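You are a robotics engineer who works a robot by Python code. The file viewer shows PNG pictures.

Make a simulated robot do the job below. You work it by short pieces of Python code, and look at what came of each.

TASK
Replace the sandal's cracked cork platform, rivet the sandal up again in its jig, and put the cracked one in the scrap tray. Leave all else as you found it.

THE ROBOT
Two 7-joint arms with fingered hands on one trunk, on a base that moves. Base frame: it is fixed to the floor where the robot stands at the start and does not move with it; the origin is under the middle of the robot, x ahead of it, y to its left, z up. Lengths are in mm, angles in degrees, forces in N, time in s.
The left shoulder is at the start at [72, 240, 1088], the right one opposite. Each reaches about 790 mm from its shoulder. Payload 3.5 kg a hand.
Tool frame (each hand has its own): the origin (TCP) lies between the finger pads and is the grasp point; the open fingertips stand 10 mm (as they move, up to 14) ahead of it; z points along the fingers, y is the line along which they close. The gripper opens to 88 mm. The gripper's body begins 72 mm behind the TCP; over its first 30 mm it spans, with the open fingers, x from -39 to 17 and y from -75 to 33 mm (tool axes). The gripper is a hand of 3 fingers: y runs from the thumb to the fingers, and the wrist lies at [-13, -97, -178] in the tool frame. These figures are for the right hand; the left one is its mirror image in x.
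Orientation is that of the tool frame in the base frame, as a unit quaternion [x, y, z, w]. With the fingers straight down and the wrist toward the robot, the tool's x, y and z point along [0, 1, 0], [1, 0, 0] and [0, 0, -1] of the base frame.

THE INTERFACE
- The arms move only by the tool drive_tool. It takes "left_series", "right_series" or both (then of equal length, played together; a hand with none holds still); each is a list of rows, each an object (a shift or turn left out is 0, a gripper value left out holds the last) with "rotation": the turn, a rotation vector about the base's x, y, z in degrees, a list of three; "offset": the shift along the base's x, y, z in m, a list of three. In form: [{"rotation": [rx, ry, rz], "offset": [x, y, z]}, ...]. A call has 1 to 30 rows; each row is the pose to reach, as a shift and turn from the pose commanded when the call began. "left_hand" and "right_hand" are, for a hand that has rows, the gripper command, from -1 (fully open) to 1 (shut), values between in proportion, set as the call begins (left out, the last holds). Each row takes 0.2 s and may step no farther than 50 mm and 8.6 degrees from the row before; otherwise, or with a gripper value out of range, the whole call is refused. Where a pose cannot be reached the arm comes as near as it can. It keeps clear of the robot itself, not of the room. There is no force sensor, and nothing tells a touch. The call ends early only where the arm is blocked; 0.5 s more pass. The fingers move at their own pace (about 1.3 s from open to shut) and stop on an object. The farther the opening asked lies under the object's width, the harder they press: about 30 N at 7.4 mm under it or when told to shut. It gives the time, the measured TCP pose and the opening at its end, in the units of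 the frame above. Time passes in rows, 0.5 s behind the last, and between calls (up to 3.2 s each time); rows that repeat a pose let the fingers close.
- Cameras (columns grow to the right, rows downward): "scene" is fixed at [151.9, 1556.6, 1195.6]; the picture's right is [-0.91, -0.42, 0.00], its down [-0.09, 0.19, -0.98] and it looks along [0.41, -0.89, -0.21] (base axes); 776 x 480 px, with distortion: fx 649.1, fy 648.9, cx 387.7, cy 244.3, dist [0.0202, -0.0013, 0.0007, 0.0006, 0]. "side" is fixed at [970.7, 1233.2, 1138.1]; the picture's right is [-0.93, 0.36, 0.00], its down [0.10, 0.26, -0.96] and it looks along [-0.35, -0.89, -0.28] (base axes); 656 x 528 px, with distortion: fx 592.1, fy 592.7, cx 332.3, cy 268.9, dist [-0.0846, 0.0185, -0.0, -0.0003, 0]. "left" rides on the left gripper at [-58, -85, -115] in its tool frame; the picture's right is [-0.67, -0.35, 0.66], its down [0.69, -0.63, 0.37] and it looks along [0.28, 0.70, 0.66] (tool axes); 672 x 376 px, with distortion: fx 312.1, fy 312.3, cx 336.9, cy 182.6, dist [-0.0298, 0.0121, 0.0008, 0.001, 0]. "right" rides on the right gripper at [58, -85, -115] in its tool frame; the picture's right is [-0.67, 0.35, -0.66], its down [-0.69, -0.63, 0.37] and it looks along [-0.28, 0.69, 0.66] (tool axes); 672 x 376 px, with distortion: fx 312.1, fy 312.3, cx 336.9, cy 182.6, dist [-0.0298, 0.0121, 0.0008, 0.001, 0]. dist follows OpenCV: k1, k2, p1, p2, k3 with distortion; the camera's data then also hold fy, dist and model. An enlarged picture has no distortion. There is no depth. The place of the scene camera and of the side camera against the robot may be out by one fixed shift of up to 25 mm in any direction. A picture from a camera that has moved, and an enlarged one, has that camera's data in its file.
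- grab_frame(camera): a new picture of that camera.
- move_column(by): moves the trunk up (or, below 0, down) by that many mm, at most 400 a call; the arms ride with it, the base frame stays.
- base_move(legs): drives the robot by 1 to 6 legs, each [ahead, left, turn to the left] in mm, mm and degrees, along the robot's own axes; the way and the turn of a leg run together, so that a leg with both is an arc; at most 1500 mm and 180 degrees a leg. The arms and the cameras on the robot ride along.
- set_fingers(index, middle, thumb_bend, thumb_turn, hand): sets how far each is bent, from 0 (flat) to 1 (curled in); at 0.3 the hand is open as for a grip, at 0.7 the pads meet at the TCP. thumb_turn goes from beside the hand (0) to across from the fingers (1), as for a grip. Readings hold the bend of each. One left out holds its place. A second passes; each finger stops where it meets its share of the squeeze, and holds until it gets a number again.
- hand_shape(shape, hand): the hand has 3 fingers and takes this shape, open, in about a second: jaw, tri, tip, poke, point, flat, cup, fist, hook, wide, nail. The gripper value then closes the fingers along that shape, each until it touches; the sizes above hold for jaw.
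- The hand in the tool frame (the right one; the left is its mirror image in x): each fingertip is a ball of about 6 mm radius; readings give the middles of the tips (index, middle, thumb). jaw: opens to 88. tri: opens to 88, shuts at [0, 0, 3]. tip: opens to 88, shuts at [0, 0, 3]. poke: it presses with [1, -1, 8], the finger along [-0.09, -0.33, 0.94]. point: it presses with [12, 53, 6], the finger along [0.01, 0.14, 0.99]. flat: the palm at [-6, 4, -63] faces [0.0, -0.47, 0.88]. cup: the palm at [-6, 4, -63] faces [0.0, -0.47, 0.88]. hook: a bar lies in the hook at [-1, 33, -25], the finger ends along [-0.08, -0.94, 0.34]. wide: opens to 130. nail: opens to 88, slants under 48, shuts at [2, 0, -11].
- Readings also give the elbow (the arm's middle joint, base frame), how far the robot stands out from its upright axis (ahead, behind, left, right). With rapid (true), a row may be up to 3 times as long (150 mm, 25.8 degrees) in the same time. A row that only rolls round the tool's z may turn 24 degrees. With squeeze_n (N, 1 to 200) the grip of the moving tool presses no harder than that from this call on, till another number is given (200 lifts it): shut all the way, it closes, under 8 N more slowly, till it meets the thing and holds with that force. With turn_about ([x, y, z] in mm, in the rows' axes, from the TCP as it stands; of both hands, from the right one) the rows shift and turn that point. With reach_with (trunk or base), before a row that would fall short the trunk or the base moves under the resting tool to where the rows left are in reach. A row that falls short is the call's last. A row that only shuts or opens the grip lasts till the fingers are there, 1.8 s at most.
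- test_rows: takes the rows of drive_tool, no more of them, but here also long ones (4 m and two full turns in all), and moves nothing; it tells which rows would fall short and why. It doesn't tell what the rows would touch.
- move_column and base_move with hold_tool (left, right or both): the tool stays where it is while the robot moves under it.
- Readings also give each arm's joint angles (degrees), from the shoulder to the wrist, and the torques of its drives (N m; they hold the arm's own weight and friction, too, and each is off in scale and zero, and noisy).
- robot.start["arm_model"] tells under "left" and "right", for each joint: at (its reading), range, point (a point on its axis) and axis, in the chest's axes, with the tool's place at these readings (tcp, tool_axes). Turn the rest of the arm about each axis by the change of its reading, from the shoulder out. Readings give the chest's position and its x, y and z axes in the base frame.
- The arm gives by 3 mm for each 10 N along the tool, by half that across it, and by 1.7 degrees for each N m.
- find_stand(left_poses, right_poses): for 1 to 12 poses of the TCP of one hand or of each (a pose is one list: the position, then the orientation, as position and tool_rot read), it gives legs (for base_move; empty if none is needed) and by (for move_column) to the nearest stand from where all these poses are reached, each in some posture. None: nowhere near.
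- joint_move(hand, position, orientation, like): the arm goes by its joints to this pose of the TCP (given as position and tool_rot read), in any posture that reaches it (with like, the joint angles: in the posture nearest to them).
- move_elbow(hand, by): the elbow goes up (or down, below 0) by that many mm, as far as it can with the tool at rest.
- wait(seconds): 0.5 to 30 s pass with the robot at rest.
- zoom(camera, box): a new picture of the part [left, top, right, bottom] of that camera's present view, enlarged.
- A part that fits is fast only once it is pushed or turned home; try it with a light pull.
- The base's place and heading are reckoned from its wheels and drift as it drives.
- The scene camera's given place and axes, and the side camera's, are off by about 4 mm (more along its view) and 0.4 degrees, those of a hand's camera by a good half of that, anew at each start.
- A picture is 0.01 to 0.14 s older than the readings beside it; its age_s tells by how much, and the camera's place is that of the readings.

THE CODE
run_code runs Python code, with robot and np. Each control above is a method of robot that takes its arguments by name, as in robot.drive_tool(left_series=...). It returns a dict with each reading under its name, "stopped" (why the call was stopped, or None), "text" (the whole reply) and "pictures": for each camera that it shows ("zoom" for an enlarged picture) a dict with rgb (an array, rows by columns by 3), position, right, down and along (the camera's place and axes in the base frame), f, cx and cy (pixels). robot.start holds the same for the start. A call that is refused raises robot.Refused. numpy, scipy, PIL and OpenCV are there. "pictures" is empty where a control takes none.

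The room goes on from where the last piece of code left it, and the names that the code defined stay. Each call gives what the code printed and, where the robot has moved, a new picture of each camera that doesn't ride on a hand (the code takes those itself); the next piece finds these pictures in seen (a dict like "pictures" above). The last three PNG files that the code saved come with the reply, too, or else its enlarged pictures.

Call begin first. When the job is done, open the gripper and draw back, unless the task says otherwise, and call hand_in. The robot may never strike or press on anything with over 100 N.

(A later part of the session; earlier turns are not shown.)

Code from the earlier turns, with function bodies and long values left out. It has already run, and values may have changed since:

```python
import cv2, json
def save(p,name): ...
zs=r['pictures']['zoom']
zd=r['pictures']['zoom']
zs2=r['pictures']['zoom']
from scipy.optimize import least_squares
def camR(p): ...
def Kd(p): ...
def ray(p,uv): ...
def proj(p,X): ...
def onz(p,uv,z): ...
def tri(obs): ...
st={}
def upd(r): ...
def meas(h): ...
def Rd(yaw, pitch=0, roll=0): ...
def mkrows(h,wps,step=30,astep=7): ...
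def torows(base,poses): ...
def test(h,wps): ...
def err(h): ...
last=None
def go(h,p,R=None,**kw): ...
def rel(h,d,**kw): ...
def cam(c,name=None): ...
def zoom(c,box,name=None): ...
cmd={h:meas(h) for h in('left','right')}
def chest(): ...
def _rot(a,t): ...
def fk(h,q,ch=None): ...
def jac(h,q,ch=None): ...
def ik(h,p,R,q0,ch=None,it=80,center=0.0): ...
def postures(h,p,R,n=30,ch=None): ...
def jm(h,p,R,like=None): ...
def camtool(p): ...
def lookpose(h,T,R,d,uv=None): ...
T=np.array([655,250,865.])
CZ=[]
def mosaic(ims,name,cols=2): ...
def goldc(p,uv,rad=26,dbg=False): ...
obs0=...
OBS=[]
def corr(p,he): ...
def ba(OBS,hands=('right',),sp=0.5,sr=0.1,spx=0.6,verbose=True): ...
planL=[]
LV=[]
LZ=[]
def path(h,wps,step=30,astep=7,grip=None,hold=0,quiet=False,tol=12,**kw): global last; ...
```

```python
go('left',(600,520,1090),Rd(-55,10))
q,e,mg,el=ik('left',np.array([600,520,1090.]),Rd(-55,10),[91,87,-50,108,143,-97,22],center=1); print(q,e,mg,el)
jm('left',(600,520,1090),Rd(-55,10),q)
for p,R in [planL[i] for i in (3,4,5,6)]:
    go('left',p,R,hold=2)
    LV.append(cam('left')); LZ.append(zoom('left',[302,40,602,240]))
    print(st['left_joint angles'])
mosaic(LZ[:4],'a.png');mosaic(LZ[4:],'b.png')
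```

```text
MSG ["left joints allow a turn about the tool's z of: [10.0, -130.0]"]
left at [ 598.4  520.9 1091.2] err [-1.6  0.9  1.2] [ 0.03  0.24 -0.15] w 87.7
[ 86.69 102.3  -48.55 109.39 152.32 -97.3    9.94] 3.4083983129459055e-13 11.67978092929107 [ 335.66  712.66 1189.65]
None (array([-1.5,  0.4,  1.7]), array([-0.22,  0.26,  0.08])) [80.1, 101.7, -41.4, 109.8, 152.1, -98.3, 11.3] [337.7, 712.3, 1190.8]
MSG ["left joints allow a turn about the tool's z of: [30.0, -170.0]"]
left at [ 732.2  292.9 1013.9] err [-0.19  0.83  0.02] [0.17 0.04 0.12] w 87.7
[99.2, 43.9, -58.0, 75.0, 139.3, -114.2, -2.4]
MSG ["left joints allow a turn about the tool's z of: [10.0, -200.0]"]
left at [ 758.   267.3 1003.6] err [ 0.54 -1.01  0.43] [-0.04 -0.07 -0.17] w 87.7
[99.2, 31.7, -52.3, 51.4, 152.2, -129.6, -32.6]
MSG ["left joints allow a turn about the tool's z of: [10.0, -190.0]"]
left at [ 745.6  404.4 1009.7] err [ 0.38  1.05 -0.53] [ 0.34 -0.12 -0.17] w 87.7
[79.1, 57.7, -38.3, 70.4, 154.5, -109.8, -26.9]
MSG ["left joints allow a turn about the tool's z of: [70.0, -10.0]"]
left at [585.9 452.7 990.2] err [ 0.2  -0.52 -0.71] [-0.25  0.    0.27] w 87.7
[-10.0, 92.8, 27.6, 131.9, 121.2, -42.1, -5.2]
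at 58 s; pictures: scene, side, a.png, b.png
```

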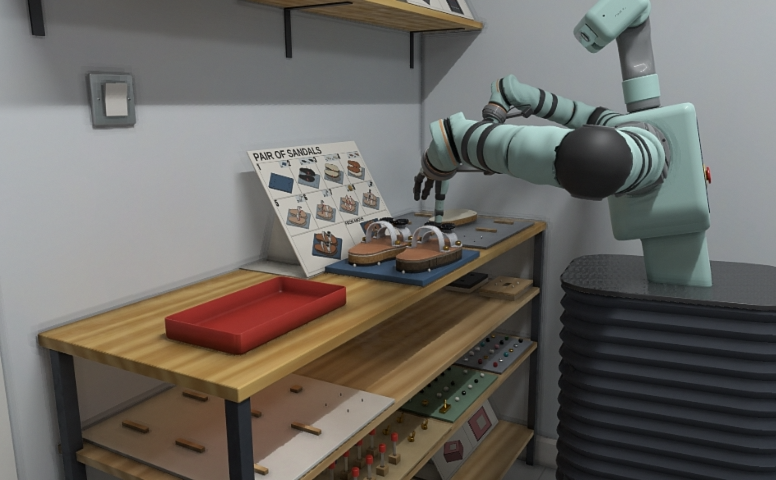

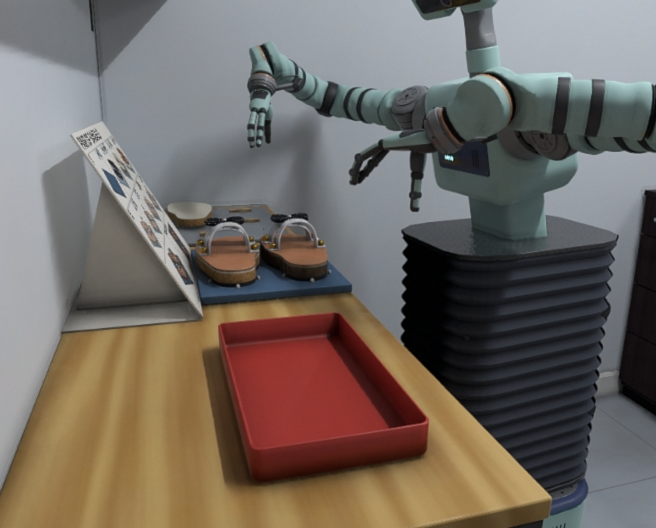

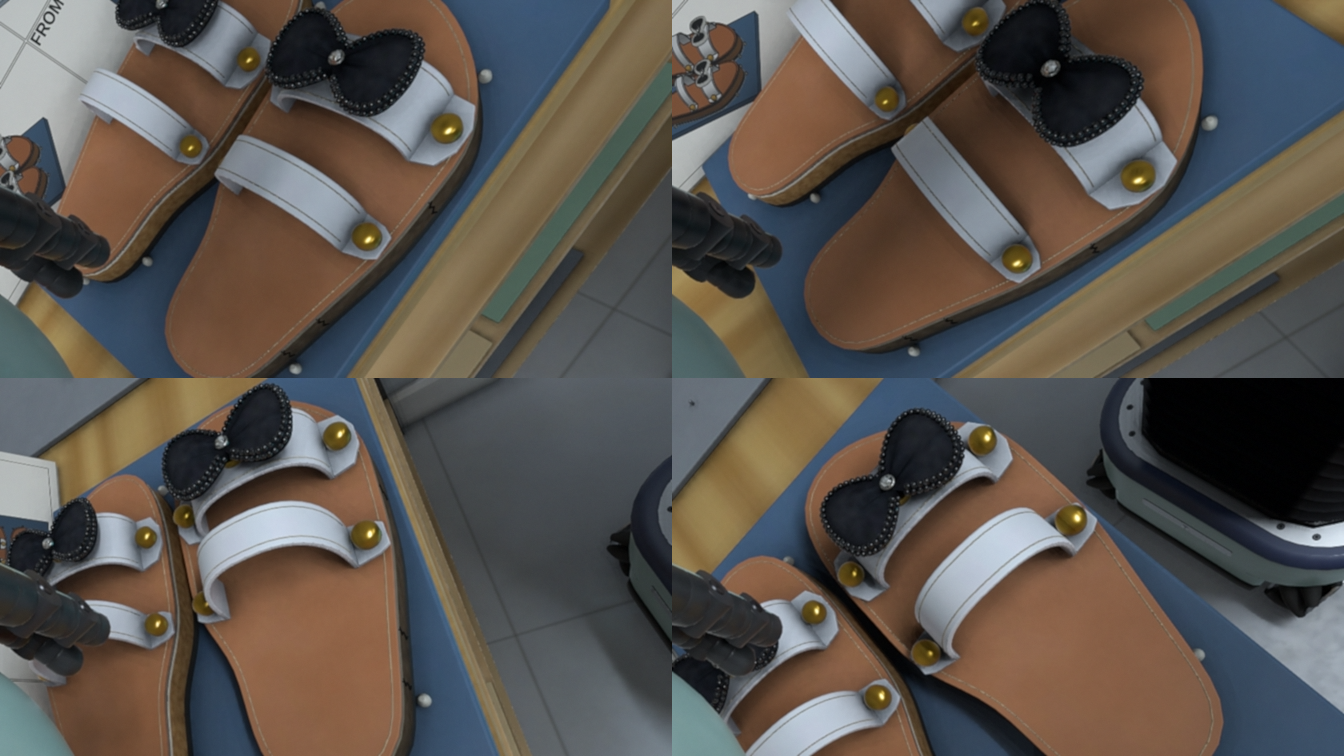

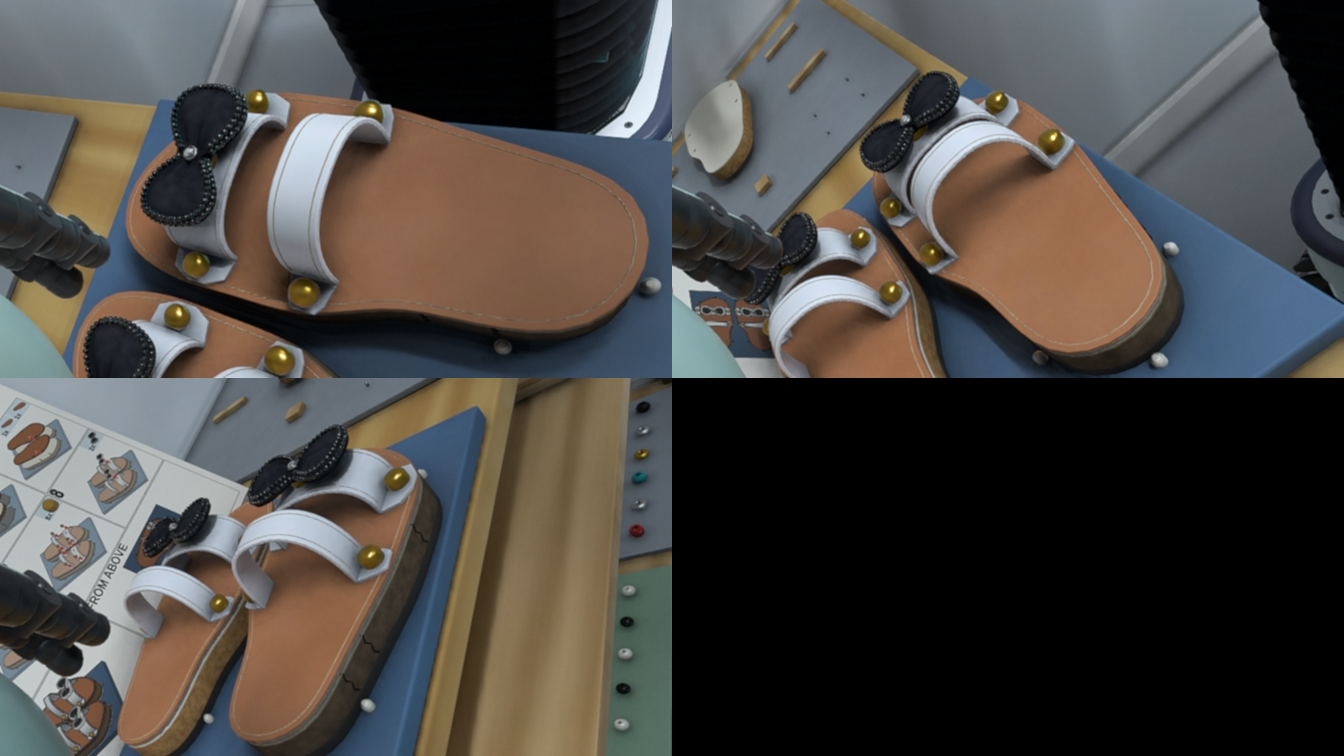

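```python
obsL=[
{'A':(366,236),'B':(446,127),'E':(190,145),'F':(248,59),'b1':(336,57),'ph':(296,369),'pt':(485,76),'p2':(147,262)},
{'A':(345,258),'B':(465,175),'E':(214,99),'F':(302,20),'b1':(378,68),'ph':(242,351),'pt':(538,123),'p2':(143,198)},
{'A':(365,157),'B':(336,57),'E':(156,246),'F':(145,159),'b1':(221,63),'b2':(47,165),'ph':(424,323)},
{'A':(399,140),'B':(310,61),'C':(253,274),'D':(179,196),'E':(205,319),'F':(142,233),'b1':(215,104)},
{'C':(303,292),'D':(196,264),'E':(280,360),'F':(177,316),'b1':(190,153),'pb':(650,286),'pi':(502,346)},
{'A':(379,141),'B':(324,101),'C':(258,253),'E':(219,292),'F':(188,238),'b1':(235,120),'ph':(499,249),'pb':(487,360),'pi':(367,357)},
{'A':(371,178),'B':(396,101),'E':(218,225),'b1':(292,87),'ph':(368,327),'p2':(208,341)}]
OBSL=[];dbg=[]
for p,o in zip(LZ,obsL):
    d={}
    for k,uv in o.items():
        if k in 'ABCDEF':
            c,rr,im=goldc(p,uv,dbg=True); d[k]=c if np.linalg.norm(c-(np.array(uv)-.5))<1.6 else np.array(uv)-.5
        else: d[k]=np.array(uv,float)-0.5
    OBSL.append((p,d))
for (p,d),o in zip(OBS,obs0):
    for k in d:
        if np.linalg.norm(d[k]-(np.array(o[k])-.5))>1.6: d[k]=np.array(o[k])-.5
he,pv,PT=ba(OBS+OBSL,hands=('right','left'))
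HE={'right':he[0],'left':he[1]}
print(pv[:,:3])
```

```text
right he [ 0.04 -1.17 -1.25] [-0.04  0.07 -0.04] sd [0.92 0.69 1.56] [0.13 0.11 0.13]
left he [ 1.49 -0.25 -1.27] [ 0.14 -0.1  -0.13] sd [0.98 0.82 1.59] [0.14 0.13 0.13]
pv rms [0.28 0.42 0.32] [0.07 0.05 0.05] px rms 0.4216534476807109
A [619.84 262.74 872.56] [0.36 0.34 0.9 ]
B [612.46 203.14 872.19] [0.39 0.41 0.9 ]
C [707.44 254.37 872.49] [0.44 0.37 0.96]
D [703.96 194.68 872.02] [0.45 0.46 0.97]
E [740.53 251.49 872.09] [0.55 0.39 0.94]
F [732.97 191.9  872.01] [0.54 0.49 0.94]
NL [617.9  408.03 833.79] [0.64 1.3  1.33]
b1 [658.17 199.48 912.25] [0.34 0.4  0.92]
b2 [778.58 187.94 912.03] [0.82 0.59 1.04]
p2 [753.13 326.93 838.63] [0.69 0.58 1.03]
pb [674.05 371.68 838.88] [0.53 0.76 1.13]
ph [630.25 337.11 839.68] [0.43 0.54 0.92]
pi [708.74 330.13 839.6 ] [0.53 0.65 1.16]
pt [619.88 159.95 838.81] [0.46 0.55 0.93]
[[ 0.12  0.07  0.  ]
 [-0.41  1.09 -0.26]
 [-0.49 -0.22  0.04]
 [ 0.43  0.16 -0.66]
 [ 0.4  -0.34  0.31]
 [ 0.13 -0.21  0.31]
 [-0.2  -0.27  0.12]
 [ 0.24 -0.59  0.11]
 [ 0.23 -0.18 -0.12]
 [-0.24 -0.1   0.58]
 [ 0.07  0.62 -0.32]
 [-0.34  0.04 -0.13]
 [-0.05 -0.21 -0.39]
 [ 0.14  0.43  0.27]]
at 58 s; pictures: none, as the robot has not moved
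```

```python
def C(p): return corr(p,HE[p['hand']]) if 'hand' in p else p
def zat(c,X,half,name=None,ref=None):
    ref=ref or cam(c)
    uv=proj(C(ref),X)[0]; W,H=ref['rgb'].shape[1],ref['rgb'].shape[0]
    hw=half;hh=half*H/W
    x=np.clip(uv[0],hw,W-hw);y=np.clip(uv[1],hh,H-hh)
    return zoom(c,[x-hw,y-hh,x+hw,y+hh],name)
ref=cam('left')
z1=zat('left',(650,345,855),56,ref=ref); z2=zat('left',(615,240,860),56,ref=ref); z3=zat('left',(658,200,900),56,ref=ref); z4=zat('left',(750,330,855),56,ref=ref)
mosaic([z1,z2,z3,z4],'a.png')
```

```text
at 58 s; pictures: a.png
```

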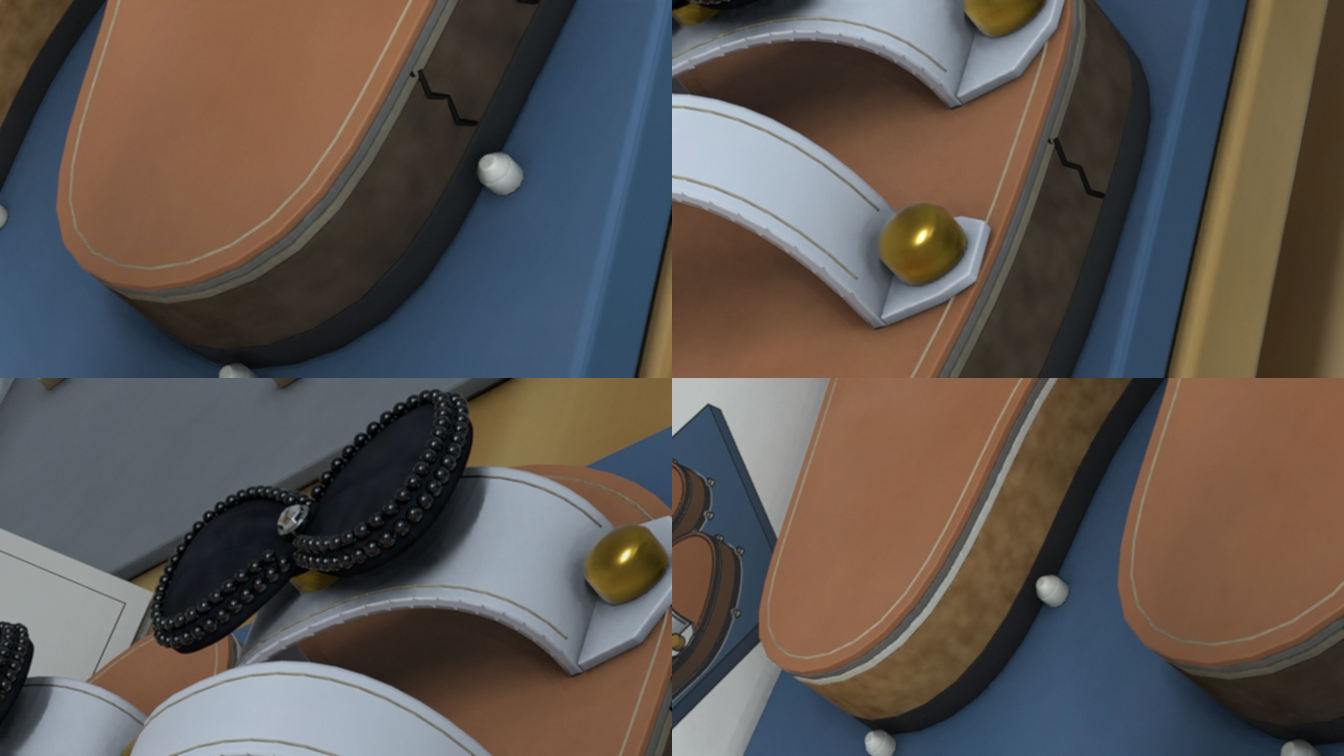

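```python
def shape(h,s):
    r=upd(robot.hand_shape(shape=s,hand=h)); print(s,st[h+'_fingertips'],st[h+'_gripper_width'],st[h+'_bend']); return r
def grip(h,g,n=2,**kw):
    r=path(h,[(cmd[h][0],None)],grip=g,hold=n-1,quiet=True,**kw); print(h,'grip',g,'w',st[h+'_gripper_width'],st[h+'_fingertips'],st[h+'_bend']); return r
def path(h,wps,step=30,astep=7,grip=None,hold=0,quiet=False,tol=12,**kw):
    global last
    poses=mkrows(h,wps,step,astep); poses+= [poses[-1]]*hold
    while poses:
        ch,poses=poses[:30],poses[30:]
        a={h+'_series':torows(cmd[h],ch)}
        if grip is not None: a[h+'_hand']=float(grip)
        r=upd(robot.drive_tool(**a,**kw)); last=r
        cmd[h]=ch[-1]
        extra=[l for l in r['text'].split('\n') if not any(l.startswith(k) for k in('time','left_','right_','trunk travel','robot x','stands out','chest ','left joints allow','right joints allow'))]
        if extra: print('MSG',extra)
        if r['stopped'] or 'out of reach' in r['text'] or np.linalg.norm(err(h)[0])>tol or np.linalg.norm(err(h)[1])>4:
            print('STOPPED',r['stopped'],err(h),st[h+'_joint angles']); cmd[h]=meas(h); raise RuntimeError('stopped')
    if not quiet:
        e=err(h); print(h,'at',meas(h)[0],'err',e[0],e[1],'w',st[h+'_gripper_width'])
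    return r
go('right',(660,180,1000),Rd(30))
ims=[]
def both():
    tp,tR=meas('right')
    ims.append(zat('left',tp+tR@np.array([0,0,-30]),110)); ims.append(zoom('right',[200,130,480,376]))
shape('right','tip'); grip('right',0.5); both()
grip('right',1); both()
shape('right','nail'); grip('right',0.5); both()
mosaic(ims,'a.png')
```

```text
right at [ 659.7  180.8 1000.2] err [-0.3  0.8  0.2] [-0.31 -0.08  0.25] w 87.3
tip [[0.7, 49.2, 2.0], [-7.3, -2.6, -38.1], [0.5, -50.3, 0.8]] 87.3 [0.3, 0.92, 0.33, 0.97]
right grip 0.5 w 18.9 [[0.3, 15.4, 2.6], [-7.1, -2.8, -39.9], [0.5, -16.2, 3.2]] [0.61, 0.93, 0.62, 1.0]
right grip 1 w 0.0 [[5.5, -15.2, -7.1], [-6.8, -1.3, -43.2], [-5.5, 9.8, -3.5]] [0.79, 0.95, 0.74, 1.0]
nail [[0.2, 44.0, 4.7], [-7.6, -2.0, -41.2], [-2.2, -44.0, 2.8]] 80.1 [0.34, 0.94, 0.12, 1.0]
right grip 0.5 w 21.8 [[2.7, 16.9, -10.7], [-8.1, -2.6, -40.0], [1.7, -16.8, -12.6]] [0.71, 0.93, 0.5, 1.0]
at 69 s; pictures: scene, side, a.png
```

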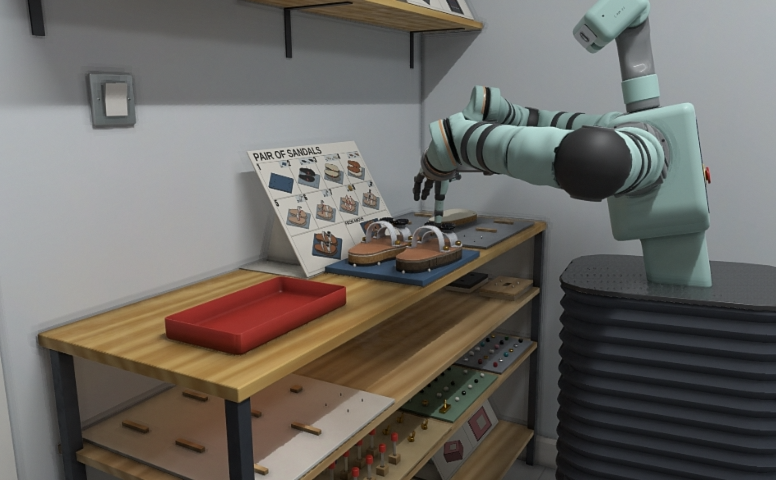

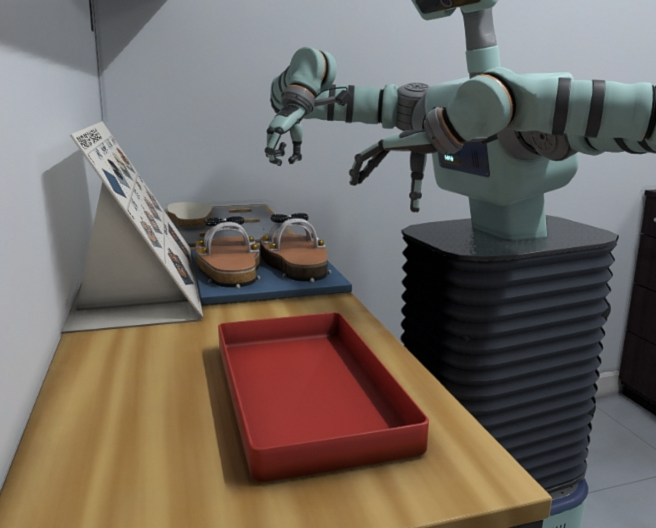

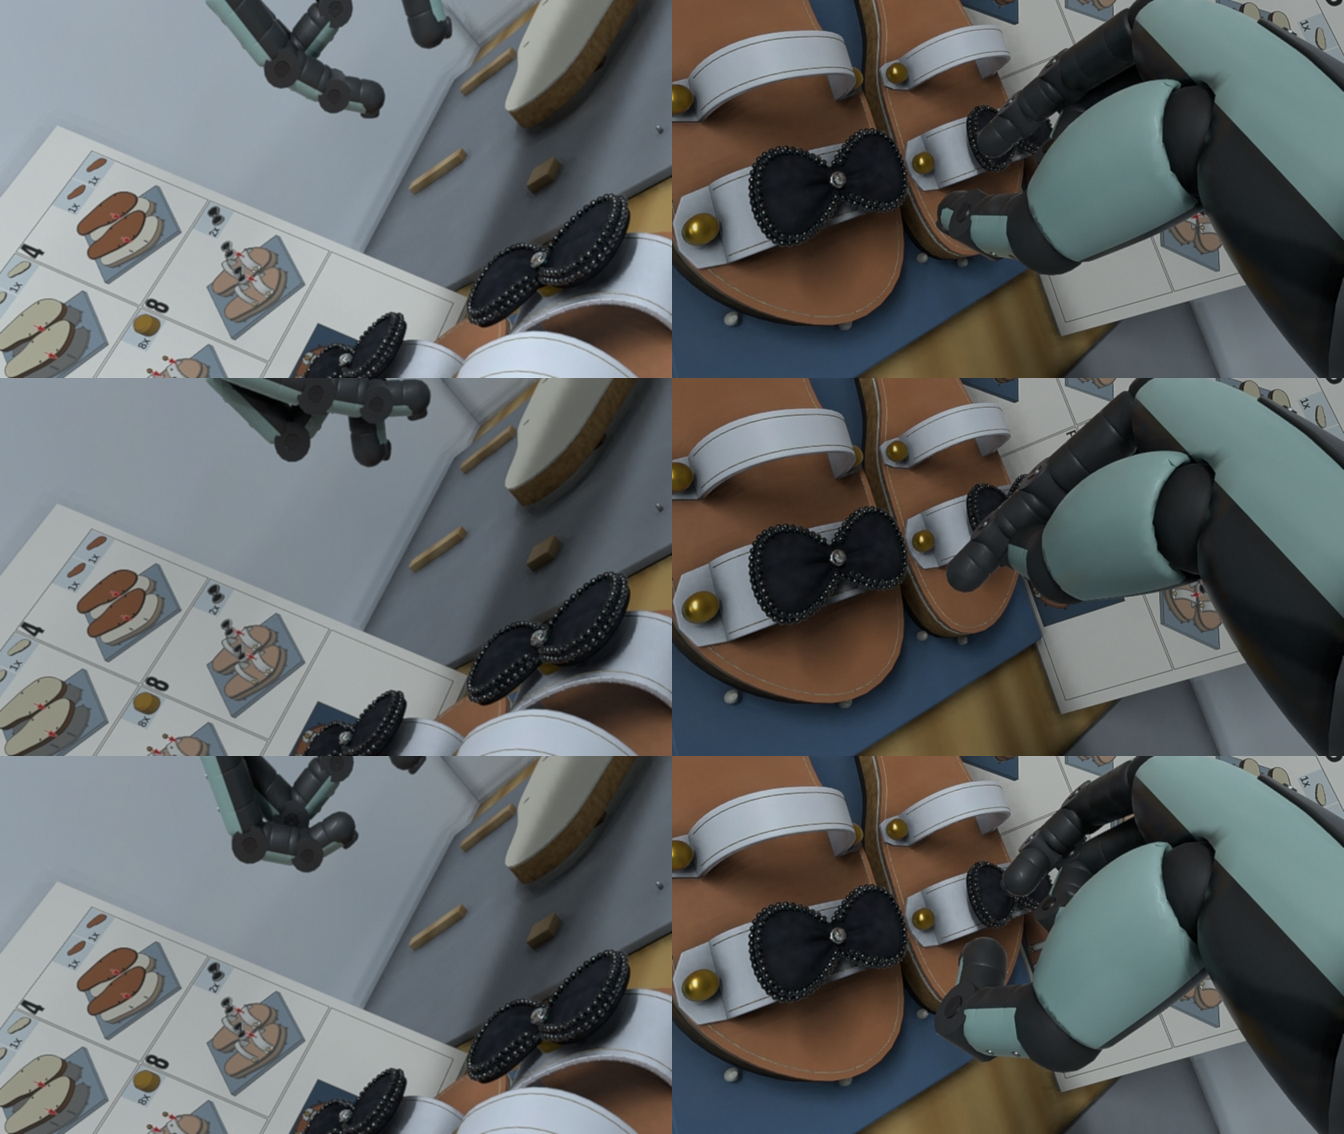

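```python
go('left',(560,640,1060),Rd(-50,-10))
go('right',(660,200,1000),Rd(-15))
ims=[]
def prof():
    tp,tR=meas('right'); ims.append(zat('side',tp+tR@np.array([0,0,-40])+[0,0,15],56))
shape('right','tip'); grip('right',0.4); prof()
shape('right','nail'); grip('right',0.5); prof()
shape('right','jaw'); grip('right',0.4); prof()
shape('right','poke'); prof()
mosaic(ims,'a.png')
```

```text
left at [ 560.6  641.  1059.9] err [ 0.6  1.  -0.1] [-0.33  0.21 -0.11] w 87.7
right at [ 659.4  200.3 1000.5] err [-0.6  0.3  0.5] [ 0.18  0.14 -0.27] w 22.1
tip [[0.1, 48.5, 1.8], [-8.1, -2.6, -40.0], [0.6, -49.1, 2.5]] 82.7 [0.31, 0.93, 0.33, 0.97]
right grip 0.4 w 24.9 [[-0.1, 19.1, 3.5], [-7.1, -2.0, -39.2], [0.5, -18.6, 2.7]] [0.58, 0.93, 0.59, 1.0]
nail [[-0.2, 47.7, 1.8], [-7.1, -2.0, -39.2], [-0.1, -49.4, 2.0]] 81.1 [0.31, 0.93, 0.33, 0.98]
right grip 0.5 w 21.3 [[2.3, 17.3, -9.8], [-7.9, -3.2, -38.9], [1.8, -17.7, -11.1]] [0.71, 0.93, 0.5, 1.0]
jaw [[4.5, 48.5, 2.2], [-9.4, 45.9, 2.5], [1.3, -49.9, 2.8]] 79.0 [0.32, 0.34, 0.34, 0.97]
right grip 0.4 w 25.3 [[4.7, 18.3, 2.9], [-9.9, 19.5, 2.5], [-0.4, -18.6, 3.0]] [0.58, 0.58, 0.59, 1.0]
poke [[2.3, 2.6, 3.2], [-8.5, -3.2, -35.4], [8.8, 1.5, -31.7]] 0.1 [0.71, 0.9, 1.0, 0.95]
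at 83 s; pictures: scene, side, a.png
```

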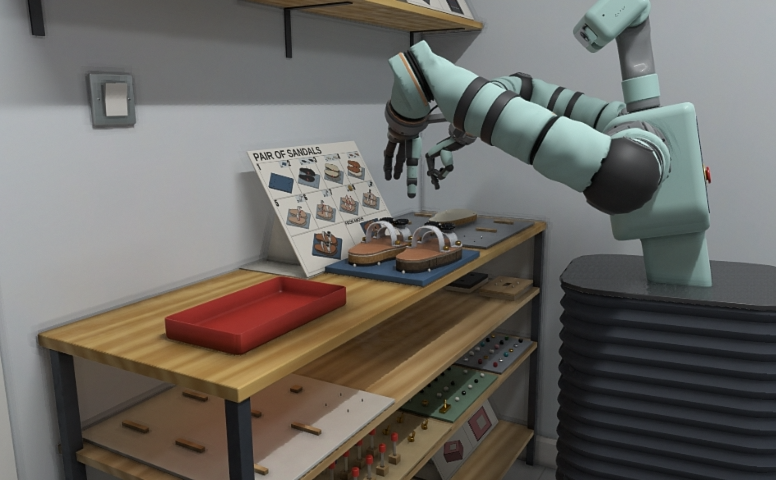

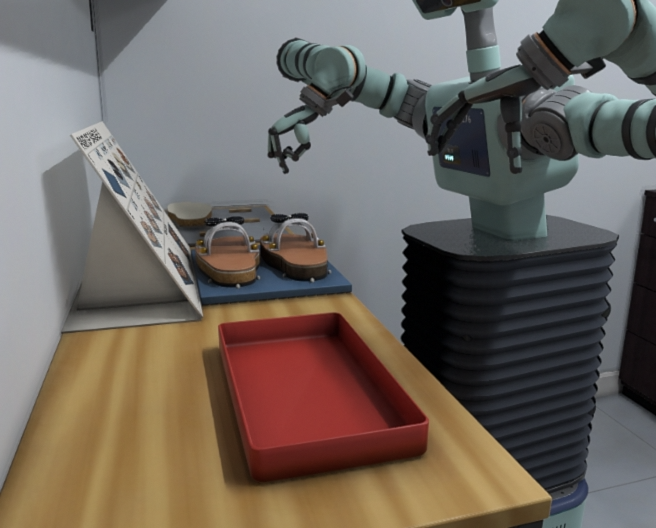

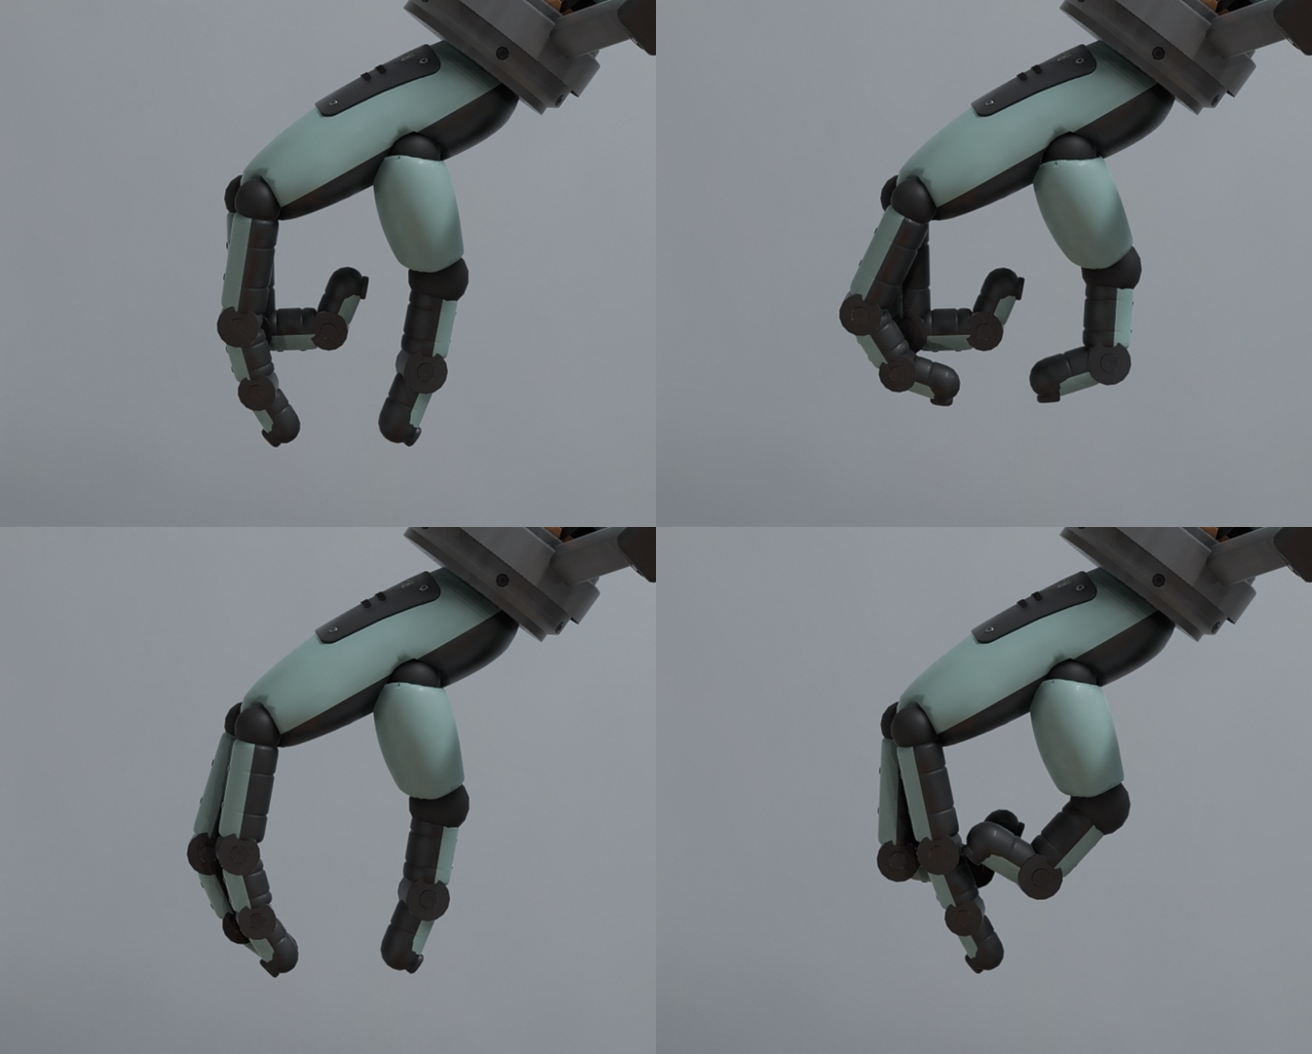

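```python
TH=np.radians(-5.4); U=np.array([np.cos(TH),np.sin(TH),0]); Vv=np.array([-np.sin(TH),np.cos(TH),0]); Z=np.array([0,0,1.])
O=np.mean([PT[k] for k in 'ABCD'],0); O[2]=0
def W(u,v,z): return O+u*U+v*Vv+z*Z
def L(X):
    X=np.array(X,float)-O; return np.stack([X@U,X@Vv,X[...,2]],-1)
for k in PT: print(k,L(PT[k]))
def ortho(p,z,ur,vr,res=4,grid=10,corrected=False):
    q=p if corrected else C(p)
    us=np.arange(ur[1],ur[0],-1/res); vs=np.arange(vr[1],vr[0],-1/res)
    UU,VV=np.meshgrid(us,vs,indexing='ij')
    X=O+UU[...,None]*U+VV[...,None]*Vv+z*Z
    Xc=(X-np.array(q['position']))@camR(q).T
    K,d=Kd(q); x=Xc[...,0]/Xc[...,2];y=Xc[...,1]/Xc[...,2]; r2=x*x+y*y
    k=1+d[0]*r2+d[1]*r2*r2
    xd=x*k+2*d[2]*x*y+d[3]*(r2+2*x*x); yd=y*k+d[2]*(r2+2*y*y)+2*d[3]*x*y
    mx=(K[0,0]*xd+K[0,2]).astype(np.float32);my=(K[1,1]*yd+K[1,2]).astype(np.float32)
    mx[Xc[...,2]<1]=-9
    im=cv2.remap(p['rgb'],mx,my,cv2.INTER_CUBIC)
    if grid:
        ov=im.copy()
        for u in range(int(np.ceil(ur[0]/grid))*grid,int(ur[1])+1,grid):
            yy=int(round((ur[1]-u)*res)); cv2.line(ov,(0,yy),(im.shape[1],yy),(255,255,0) if u%(5*grid)==0 else (0,255,255),1)
        for v in range(int(np.ceil(vr[0]/grid))*grid,int(vr[1])+1,grid):
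            xx=int(round((vr[1]-v)*res)); cv2.line(ov,(xx,0),(xx,im.shape[0]),(255,255,0) if v%(5*grid)==0 else (0,255,255),1)
        im=cv2.addWeighted(im,0.75,ov,0.25,0)
        for u in range(int(np.ceil(ur[0]/grid))*grid,int(ur[1])+1,grid):
            if grid*res>=25 or u%(2*grid)==0: cv2.putText(im,str(u),(2,int((ur[1]-u)*res)-2),0,0.38,(255,255,255),1,cv2.LINE_AA)
        for v in range(int(np.ceil(vr[0]/grid))*grid,int(vr[1])+1,grid):
            if grid*res>=35 or v%(2*grid)==0: cv2.putText(im,str(v),(int((vr[1]-v)*res)+2,11),0,0.38,(255,255,255),1,cv2.LINE_AA)
    return im
mosaic([ortho(CZ[4],864,(-70,80),(-130,160)),ortho(CZ[3],864,(-70,80),(-130,160))],'a.png',cols=1)
mosaic([ortho(CZ[5],864,(-70,80),(-130,160)),ortho(LZ[3],864,(-70,80),(-130,160))],'b.png',cols=1)
```

```text
A [-44.1   29.99 872.56]
B [-45.84 -30.04 872.19]
C [ 43.9   29.9  872.49]
D [ 46.05 -29.85 872.02]
E [ 77.11  30.15 872.09]
F [ 75.19 -29.89 872.01]
NL [-59.71 174.45 833.79]
b1 [  0.01 -29.38 912.25]
b2 [120.97 -29.54 912.03]
p2 [ 82.55 106.44 838.63]
pb [ -0.38 143.55 838.88]
ph [-40.74 105.01 839.68]
pi [ 38.06 105.45 839.6 ]
pt [-34.39 -72.34 838.81]
at 83 s; pictures: a.png, b.png
```

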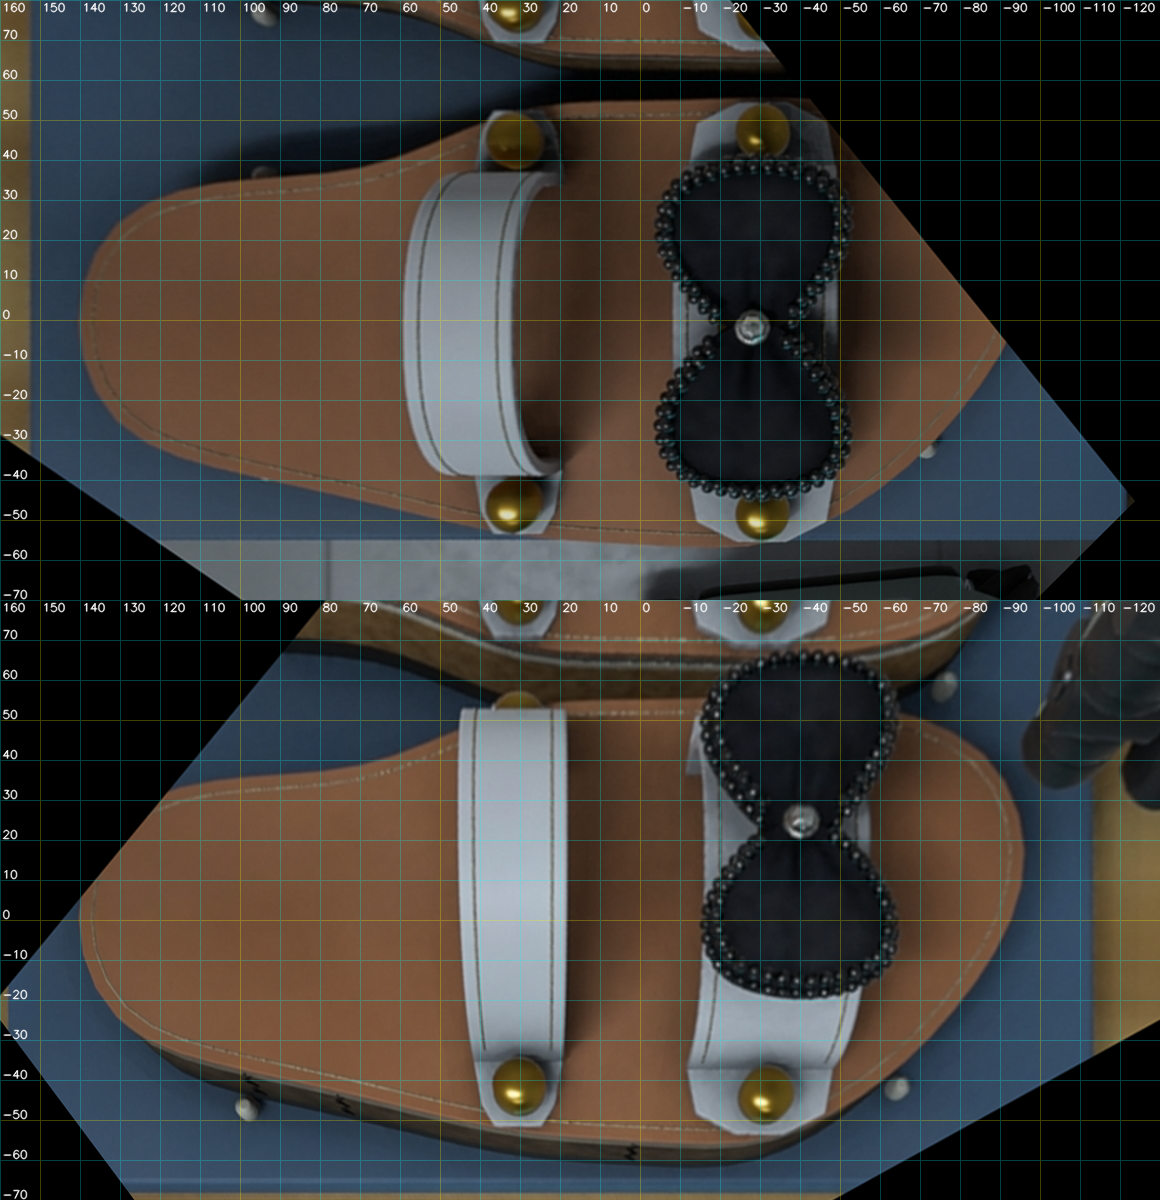

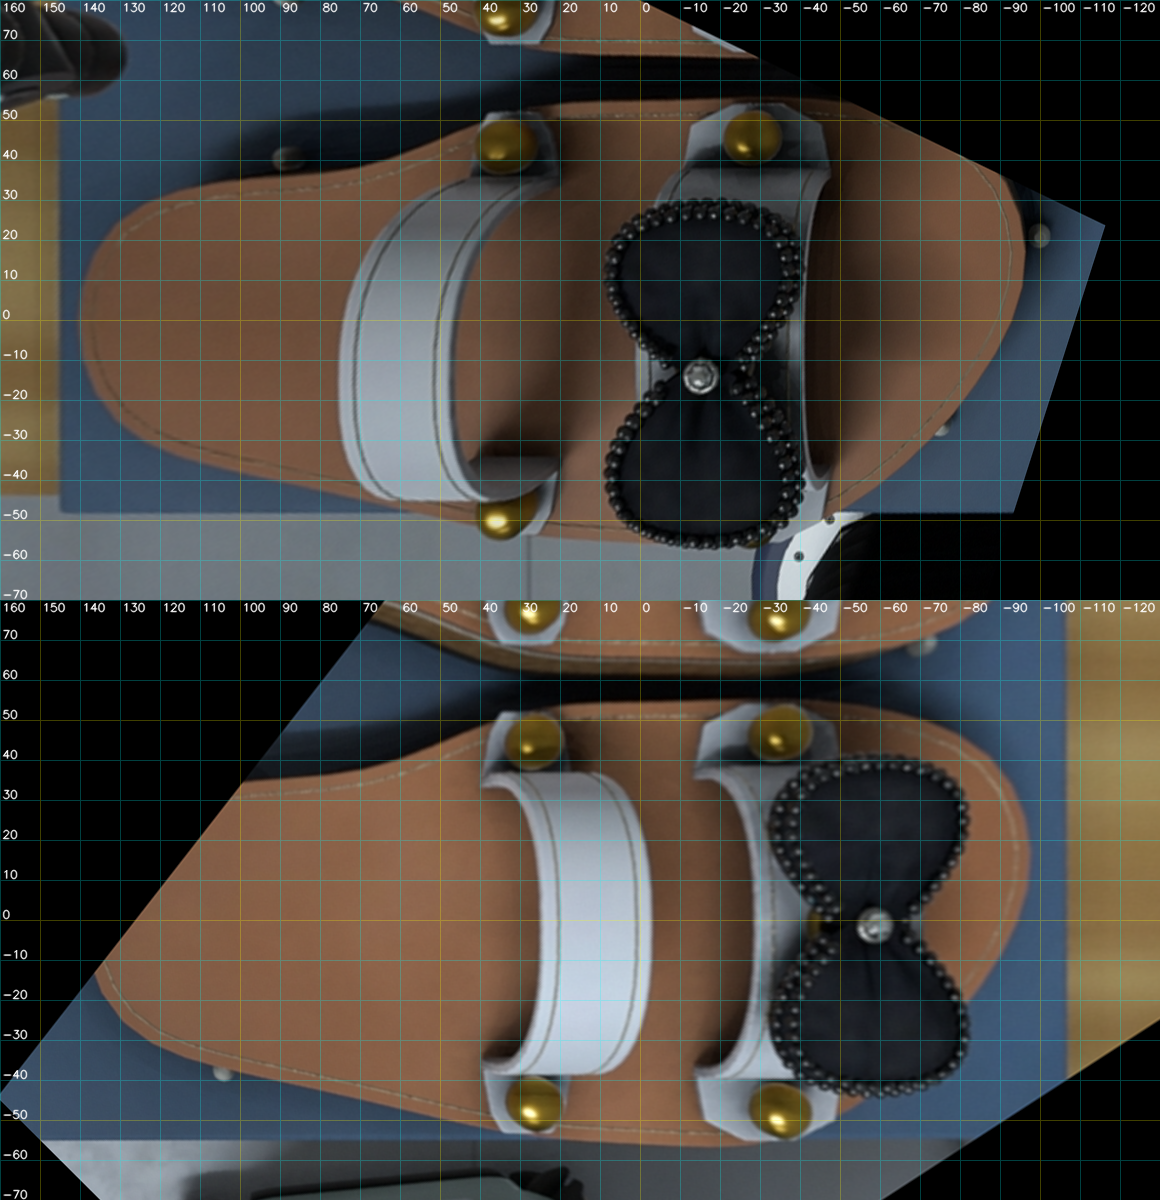

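```python
def fitcam(p,d):
    ks=list(d); X=np.array([PT[k] for k in ks]); uv=np.array([d[k] for k in ks])-0.5
    f=lambda x: np.r_[((proj(corr(p,x),X)-uv)/1.5).ravel(),x[:3]/15,x[3:]/np.radians(0.4)]
    s=least_squares(f,np.zeros(6),x_scale=[1,1,1,.001,.001,.001]); print(s.x[:3],np.degrees(s.x[3:]),np.abs(s.fun[:-6]*1.5).max()); return s.x
HE['scene']=fitcam(zs,{'A':(496,262),'B':(579,227),'b1':(454,96),'ph':(381,411),'pb':(204,425),'E':(165,224),'F':(253,193),'b2':(138,69),'p2':(35,368)})
HE['side']=fitcam(zd,{'A':(479,250),'C':(196,269),'D':(156,225),'b1':(295,95),'E':(89,276),'F':(70,230),'ph':(530,420),'pb':(428,469),'pi':(266,441),'p2':(113,454)})
zs['hand']='scene';zd['hand']='side';zs2['hand']='scene'
def cam(c,name=None):
    r=robot.grab_frame(camera=c); p=r['pictures'][c]; p['hand']=c
    if c in('left','right'): p['tool']=meas(c)
    if name: save(p,name)
    return p
def zoom(c,box,name=None):
    r=robot.zoom(camera=c,box=[int(round(b)) for b in box]); p=r['pictures']['zoom']; p['hand']=c
    if c in('left','right'): p['tool']=meas(c)
    if name: save(p,name)
    return p
def warp(p,X0,ea,eb,ar,br,res=8,grid=5,corrected=False):
    # picture on plane X0+a*ea+b*eb ; a to the right, b up
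    q=p if corrected else C(p)
    As=np.arange(ar[0],ar[1],1/res); Bs=np.arange(br[1],br[0],-1/res)
    BB,AA=np.meshgrid(Bs,As,indexing='ij')
    X=X0+AA[...,None]*ea+BB[...,None]*eb
    Xc=(X-np.array(q['position']))@camR(q).T
    K,d=Kd(q); x=Xc[...,0]/Xc[...,2];y=Xc[...,1]/Xc[...,2]; r2=x*x+y*y
    k=1+d[0]*r2+d[1]*r2*r2
    xd=x*k+2*d[2]*x*y+d[3]*(r2+2*x*x); yd=y*k+d[2]*(r2+2*y*y)+2*d[3]*x*y
    mx=(K[0,0]*xd+K[0,2]).astype(np.float32);my=(K[1,1]*yd+K[1,2]).astype(np.float32); mx[Xc[...,2]<1]=-9
    im=cv2.remap(p['rgb'],mx,my,cv2.INTER_CUBIC)
    if grid:
        ov=im.copy()
        Br=range(int(np.ceil(br[0]/grid))*grid,int(br[1])+1,grid);Ar=range(int(np.ceil(ar[0]/grid))*grid,int(ar[1])+1,grid)
        for b in Br:
            yy=int(round((br[1]-b)*res)); cv2.line(ov,(0,yy),(im.shape[1],yy),(0,255,255),1)
        for a in Ar:
            xx=int(round((a-ar[0])*res)); cv2.line(ov,(xx,0),(xx,im.shape[0]),(0,255,255),1)
        im=cv2.addWeighted(im,0.78,ov,0.22,0)
        for b in Br: cv2.putText(im,str(b),(2,int((br[1]-b)*res)-2),0,0.38,(255,255,255),1,cv2.LINE_AA)
        for a in Ar:
            if grid*res>=35 or a%(2*grid)==0: cv2.putText(im,str(a),(int((a-ar[0])*res)+2,11),0,0.38,(255,255,255),1,cv2.LINE_AA)
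    return im
mosaic([warp(zd,W(0,30,0),-U,Z,(-65,65),(855,920),res=9),warp(zd,W(0,140,0),-U,Z,(-65,65),(825,875),res=9)],'a.png',cols=1)
mosaic([warp(zd,W(0,-30,0),-U,Z,(-65,65),(860,920),res=9),warp(zs,W(0,-30,0),-U,Z,(-65,65),(860,920),res=9)],'b.png',cols=1)
```

```text
[-10.09  17.7  -14.35] [ 0.23  0.   -0.32] 1.862431285217582
[ -0.23  11.15 -13.09] [0.   0.09 0.28] 3.127131387792417
at 83 s; pictures: a.png, b.png
```

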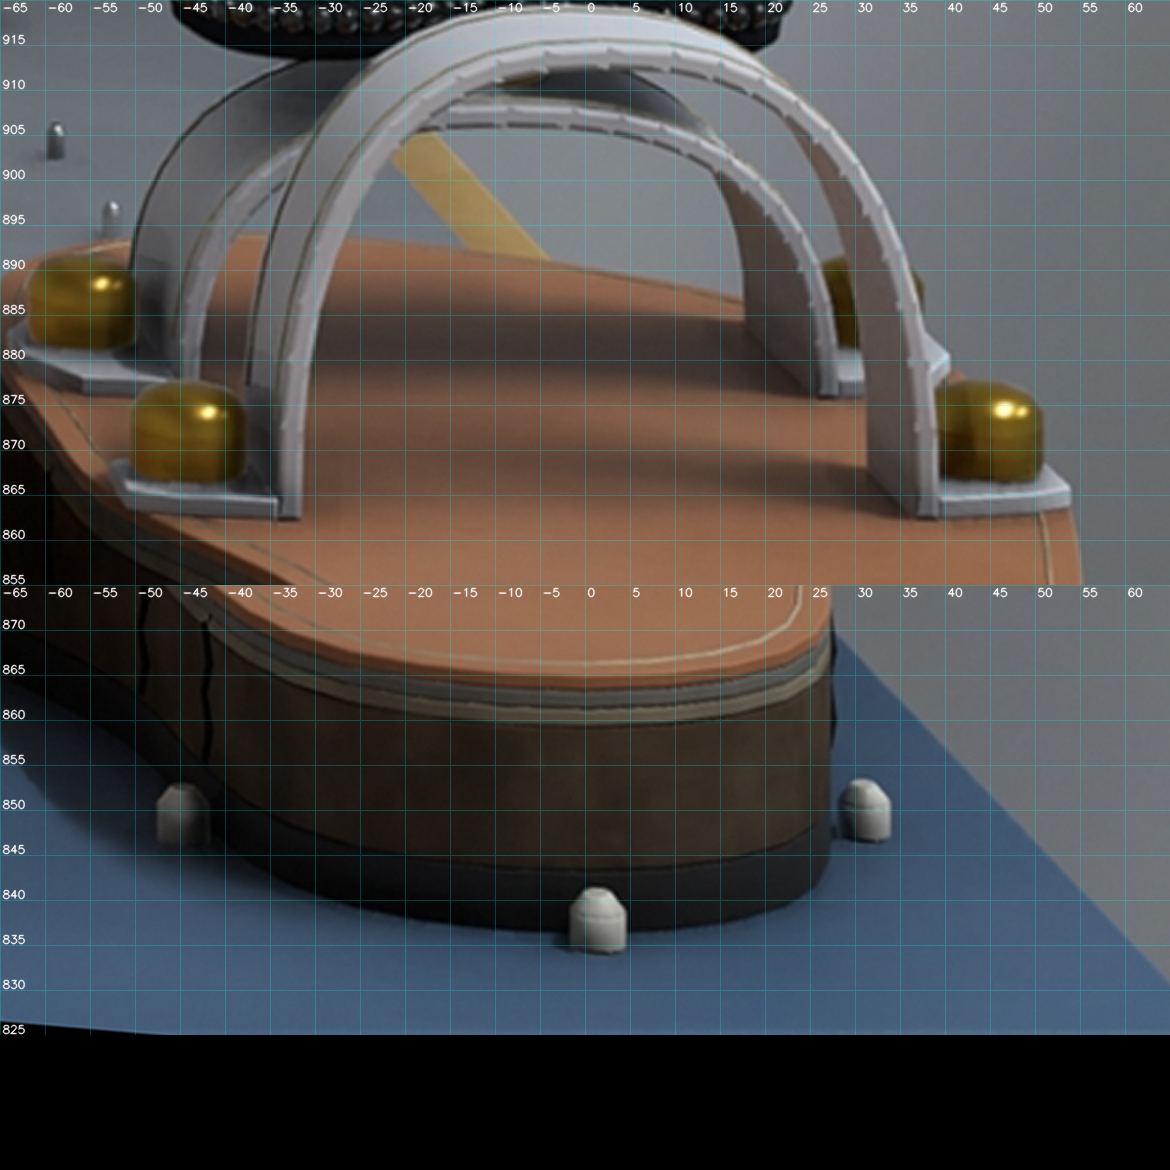

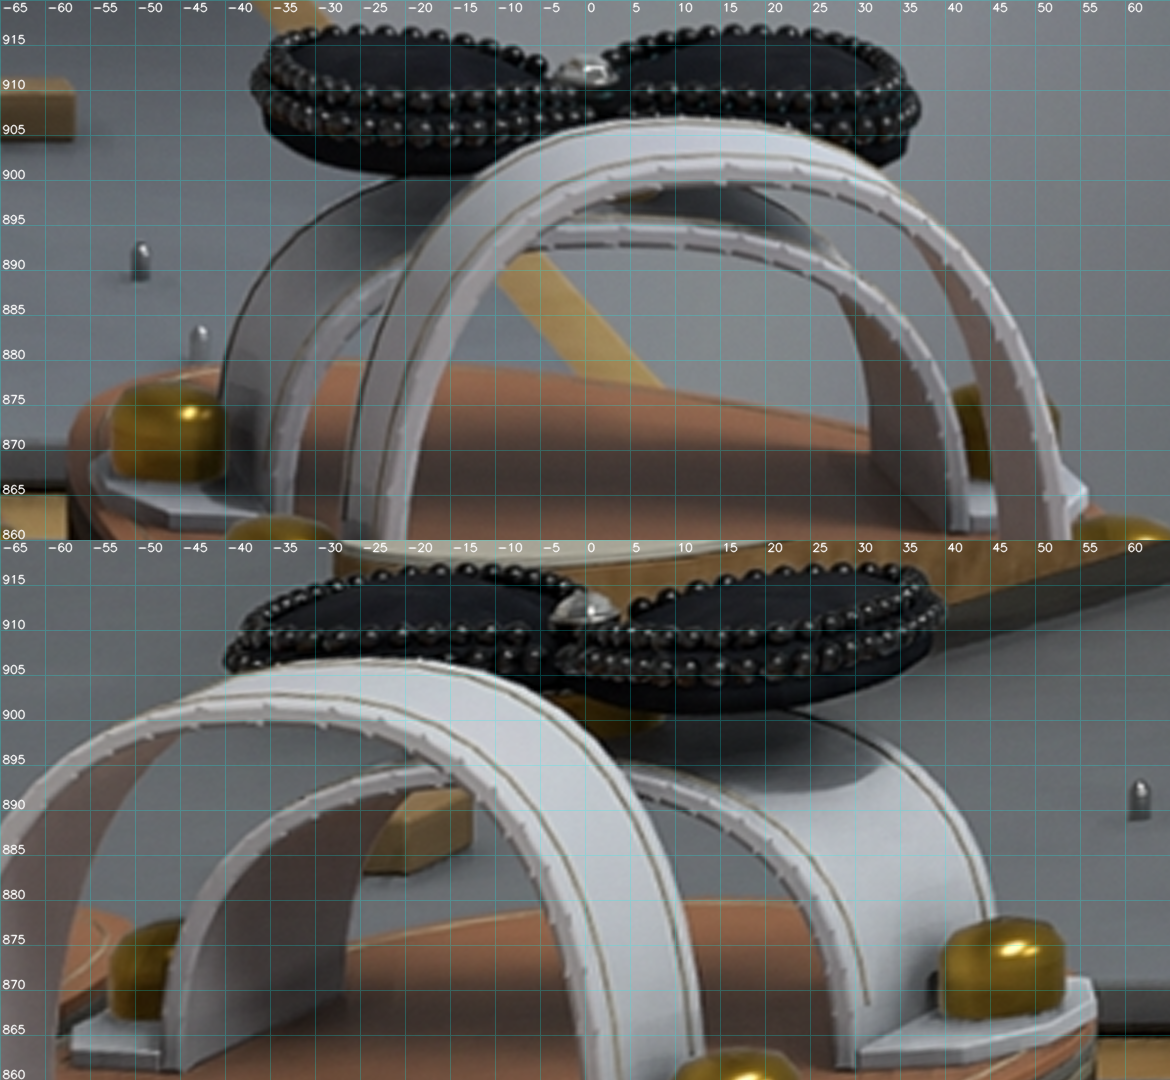

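```python
shape('right','tip')
MV=[]
for Tm,y,pi,d in [((660,-110,825),40,15,300),((690,-230,825),10,15,300),((800,-230,840),20,20,330),((800,-230,840),-15,5,350)]:
    R=Rd(y,pi); p=lookpose('right',Tm,R,d); print(p)
    go('right',p,R,hold=2); MV.append(zoom('right',[40,10,400,270])); print(st['right_joint angles'],st['right_elbow'],st['stands out'])
mosaic(MV,'a.png')
```

```text
tip [[0.3, 48.7, 1.7], [-8.4, -3.8, -40.0], [0.7, -46.3, 2.2]] 82.3 [0.31, 0.93, 0.34, 0.97]
[ 661.17 -205.8   969.34]
right at [ 661.6 -205.9  968.6] err [ 0.43 -0.1  -0.74] [ 0.16  0.01 -0.15] w 86.1
[65.2, 96.8, -47.2, 98.1, 132.9, -84.5, 4.2] [355.0, -320.8, 1152.7] [541.0, 247.0, 613.0, 586.0]
[ 643.11 -313.55  969.34]
right at [ 643.3 -314.1  967.9] err [ 0.19 -0.55 -1.44] [0.01 0.18 0.15] w 86.1
[58.3, 107.1, -49.8, 90.7, 131.0, -75.9, 13.7] [310.3, -325.8, 1179.9] [526.0, 247.0, 613.0, 602.0]
[ 772.61 -320.58 1017.71]
right at [ 773.4 -321.1 1018.3] err [ 0.79 -0.52  0.59] [-0.11 -0.01  0.02] w 86.1
[91.5, 67.6, -49.4, 31.6, 121.8, -113.2, 2.0] [488.6, -232.6, 1146.8] [661.0, 247.0, 613.0, 599.0]
[ 672.5  -275.38 1013.88]
right at [ 672.  -275.7 1014.6] err [-0.5  -0.32  0.72] [-0.14  0.25 -0.04] w 86.1
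[64.4, 108.0, -47.0, 102.8, 111.2, -76.0, 57.2] [306.4, -321.6, 1188.0] [555.0, 247.0, 613.0, 590.0]
at 94 s; pictures: scene, side, a.png
```

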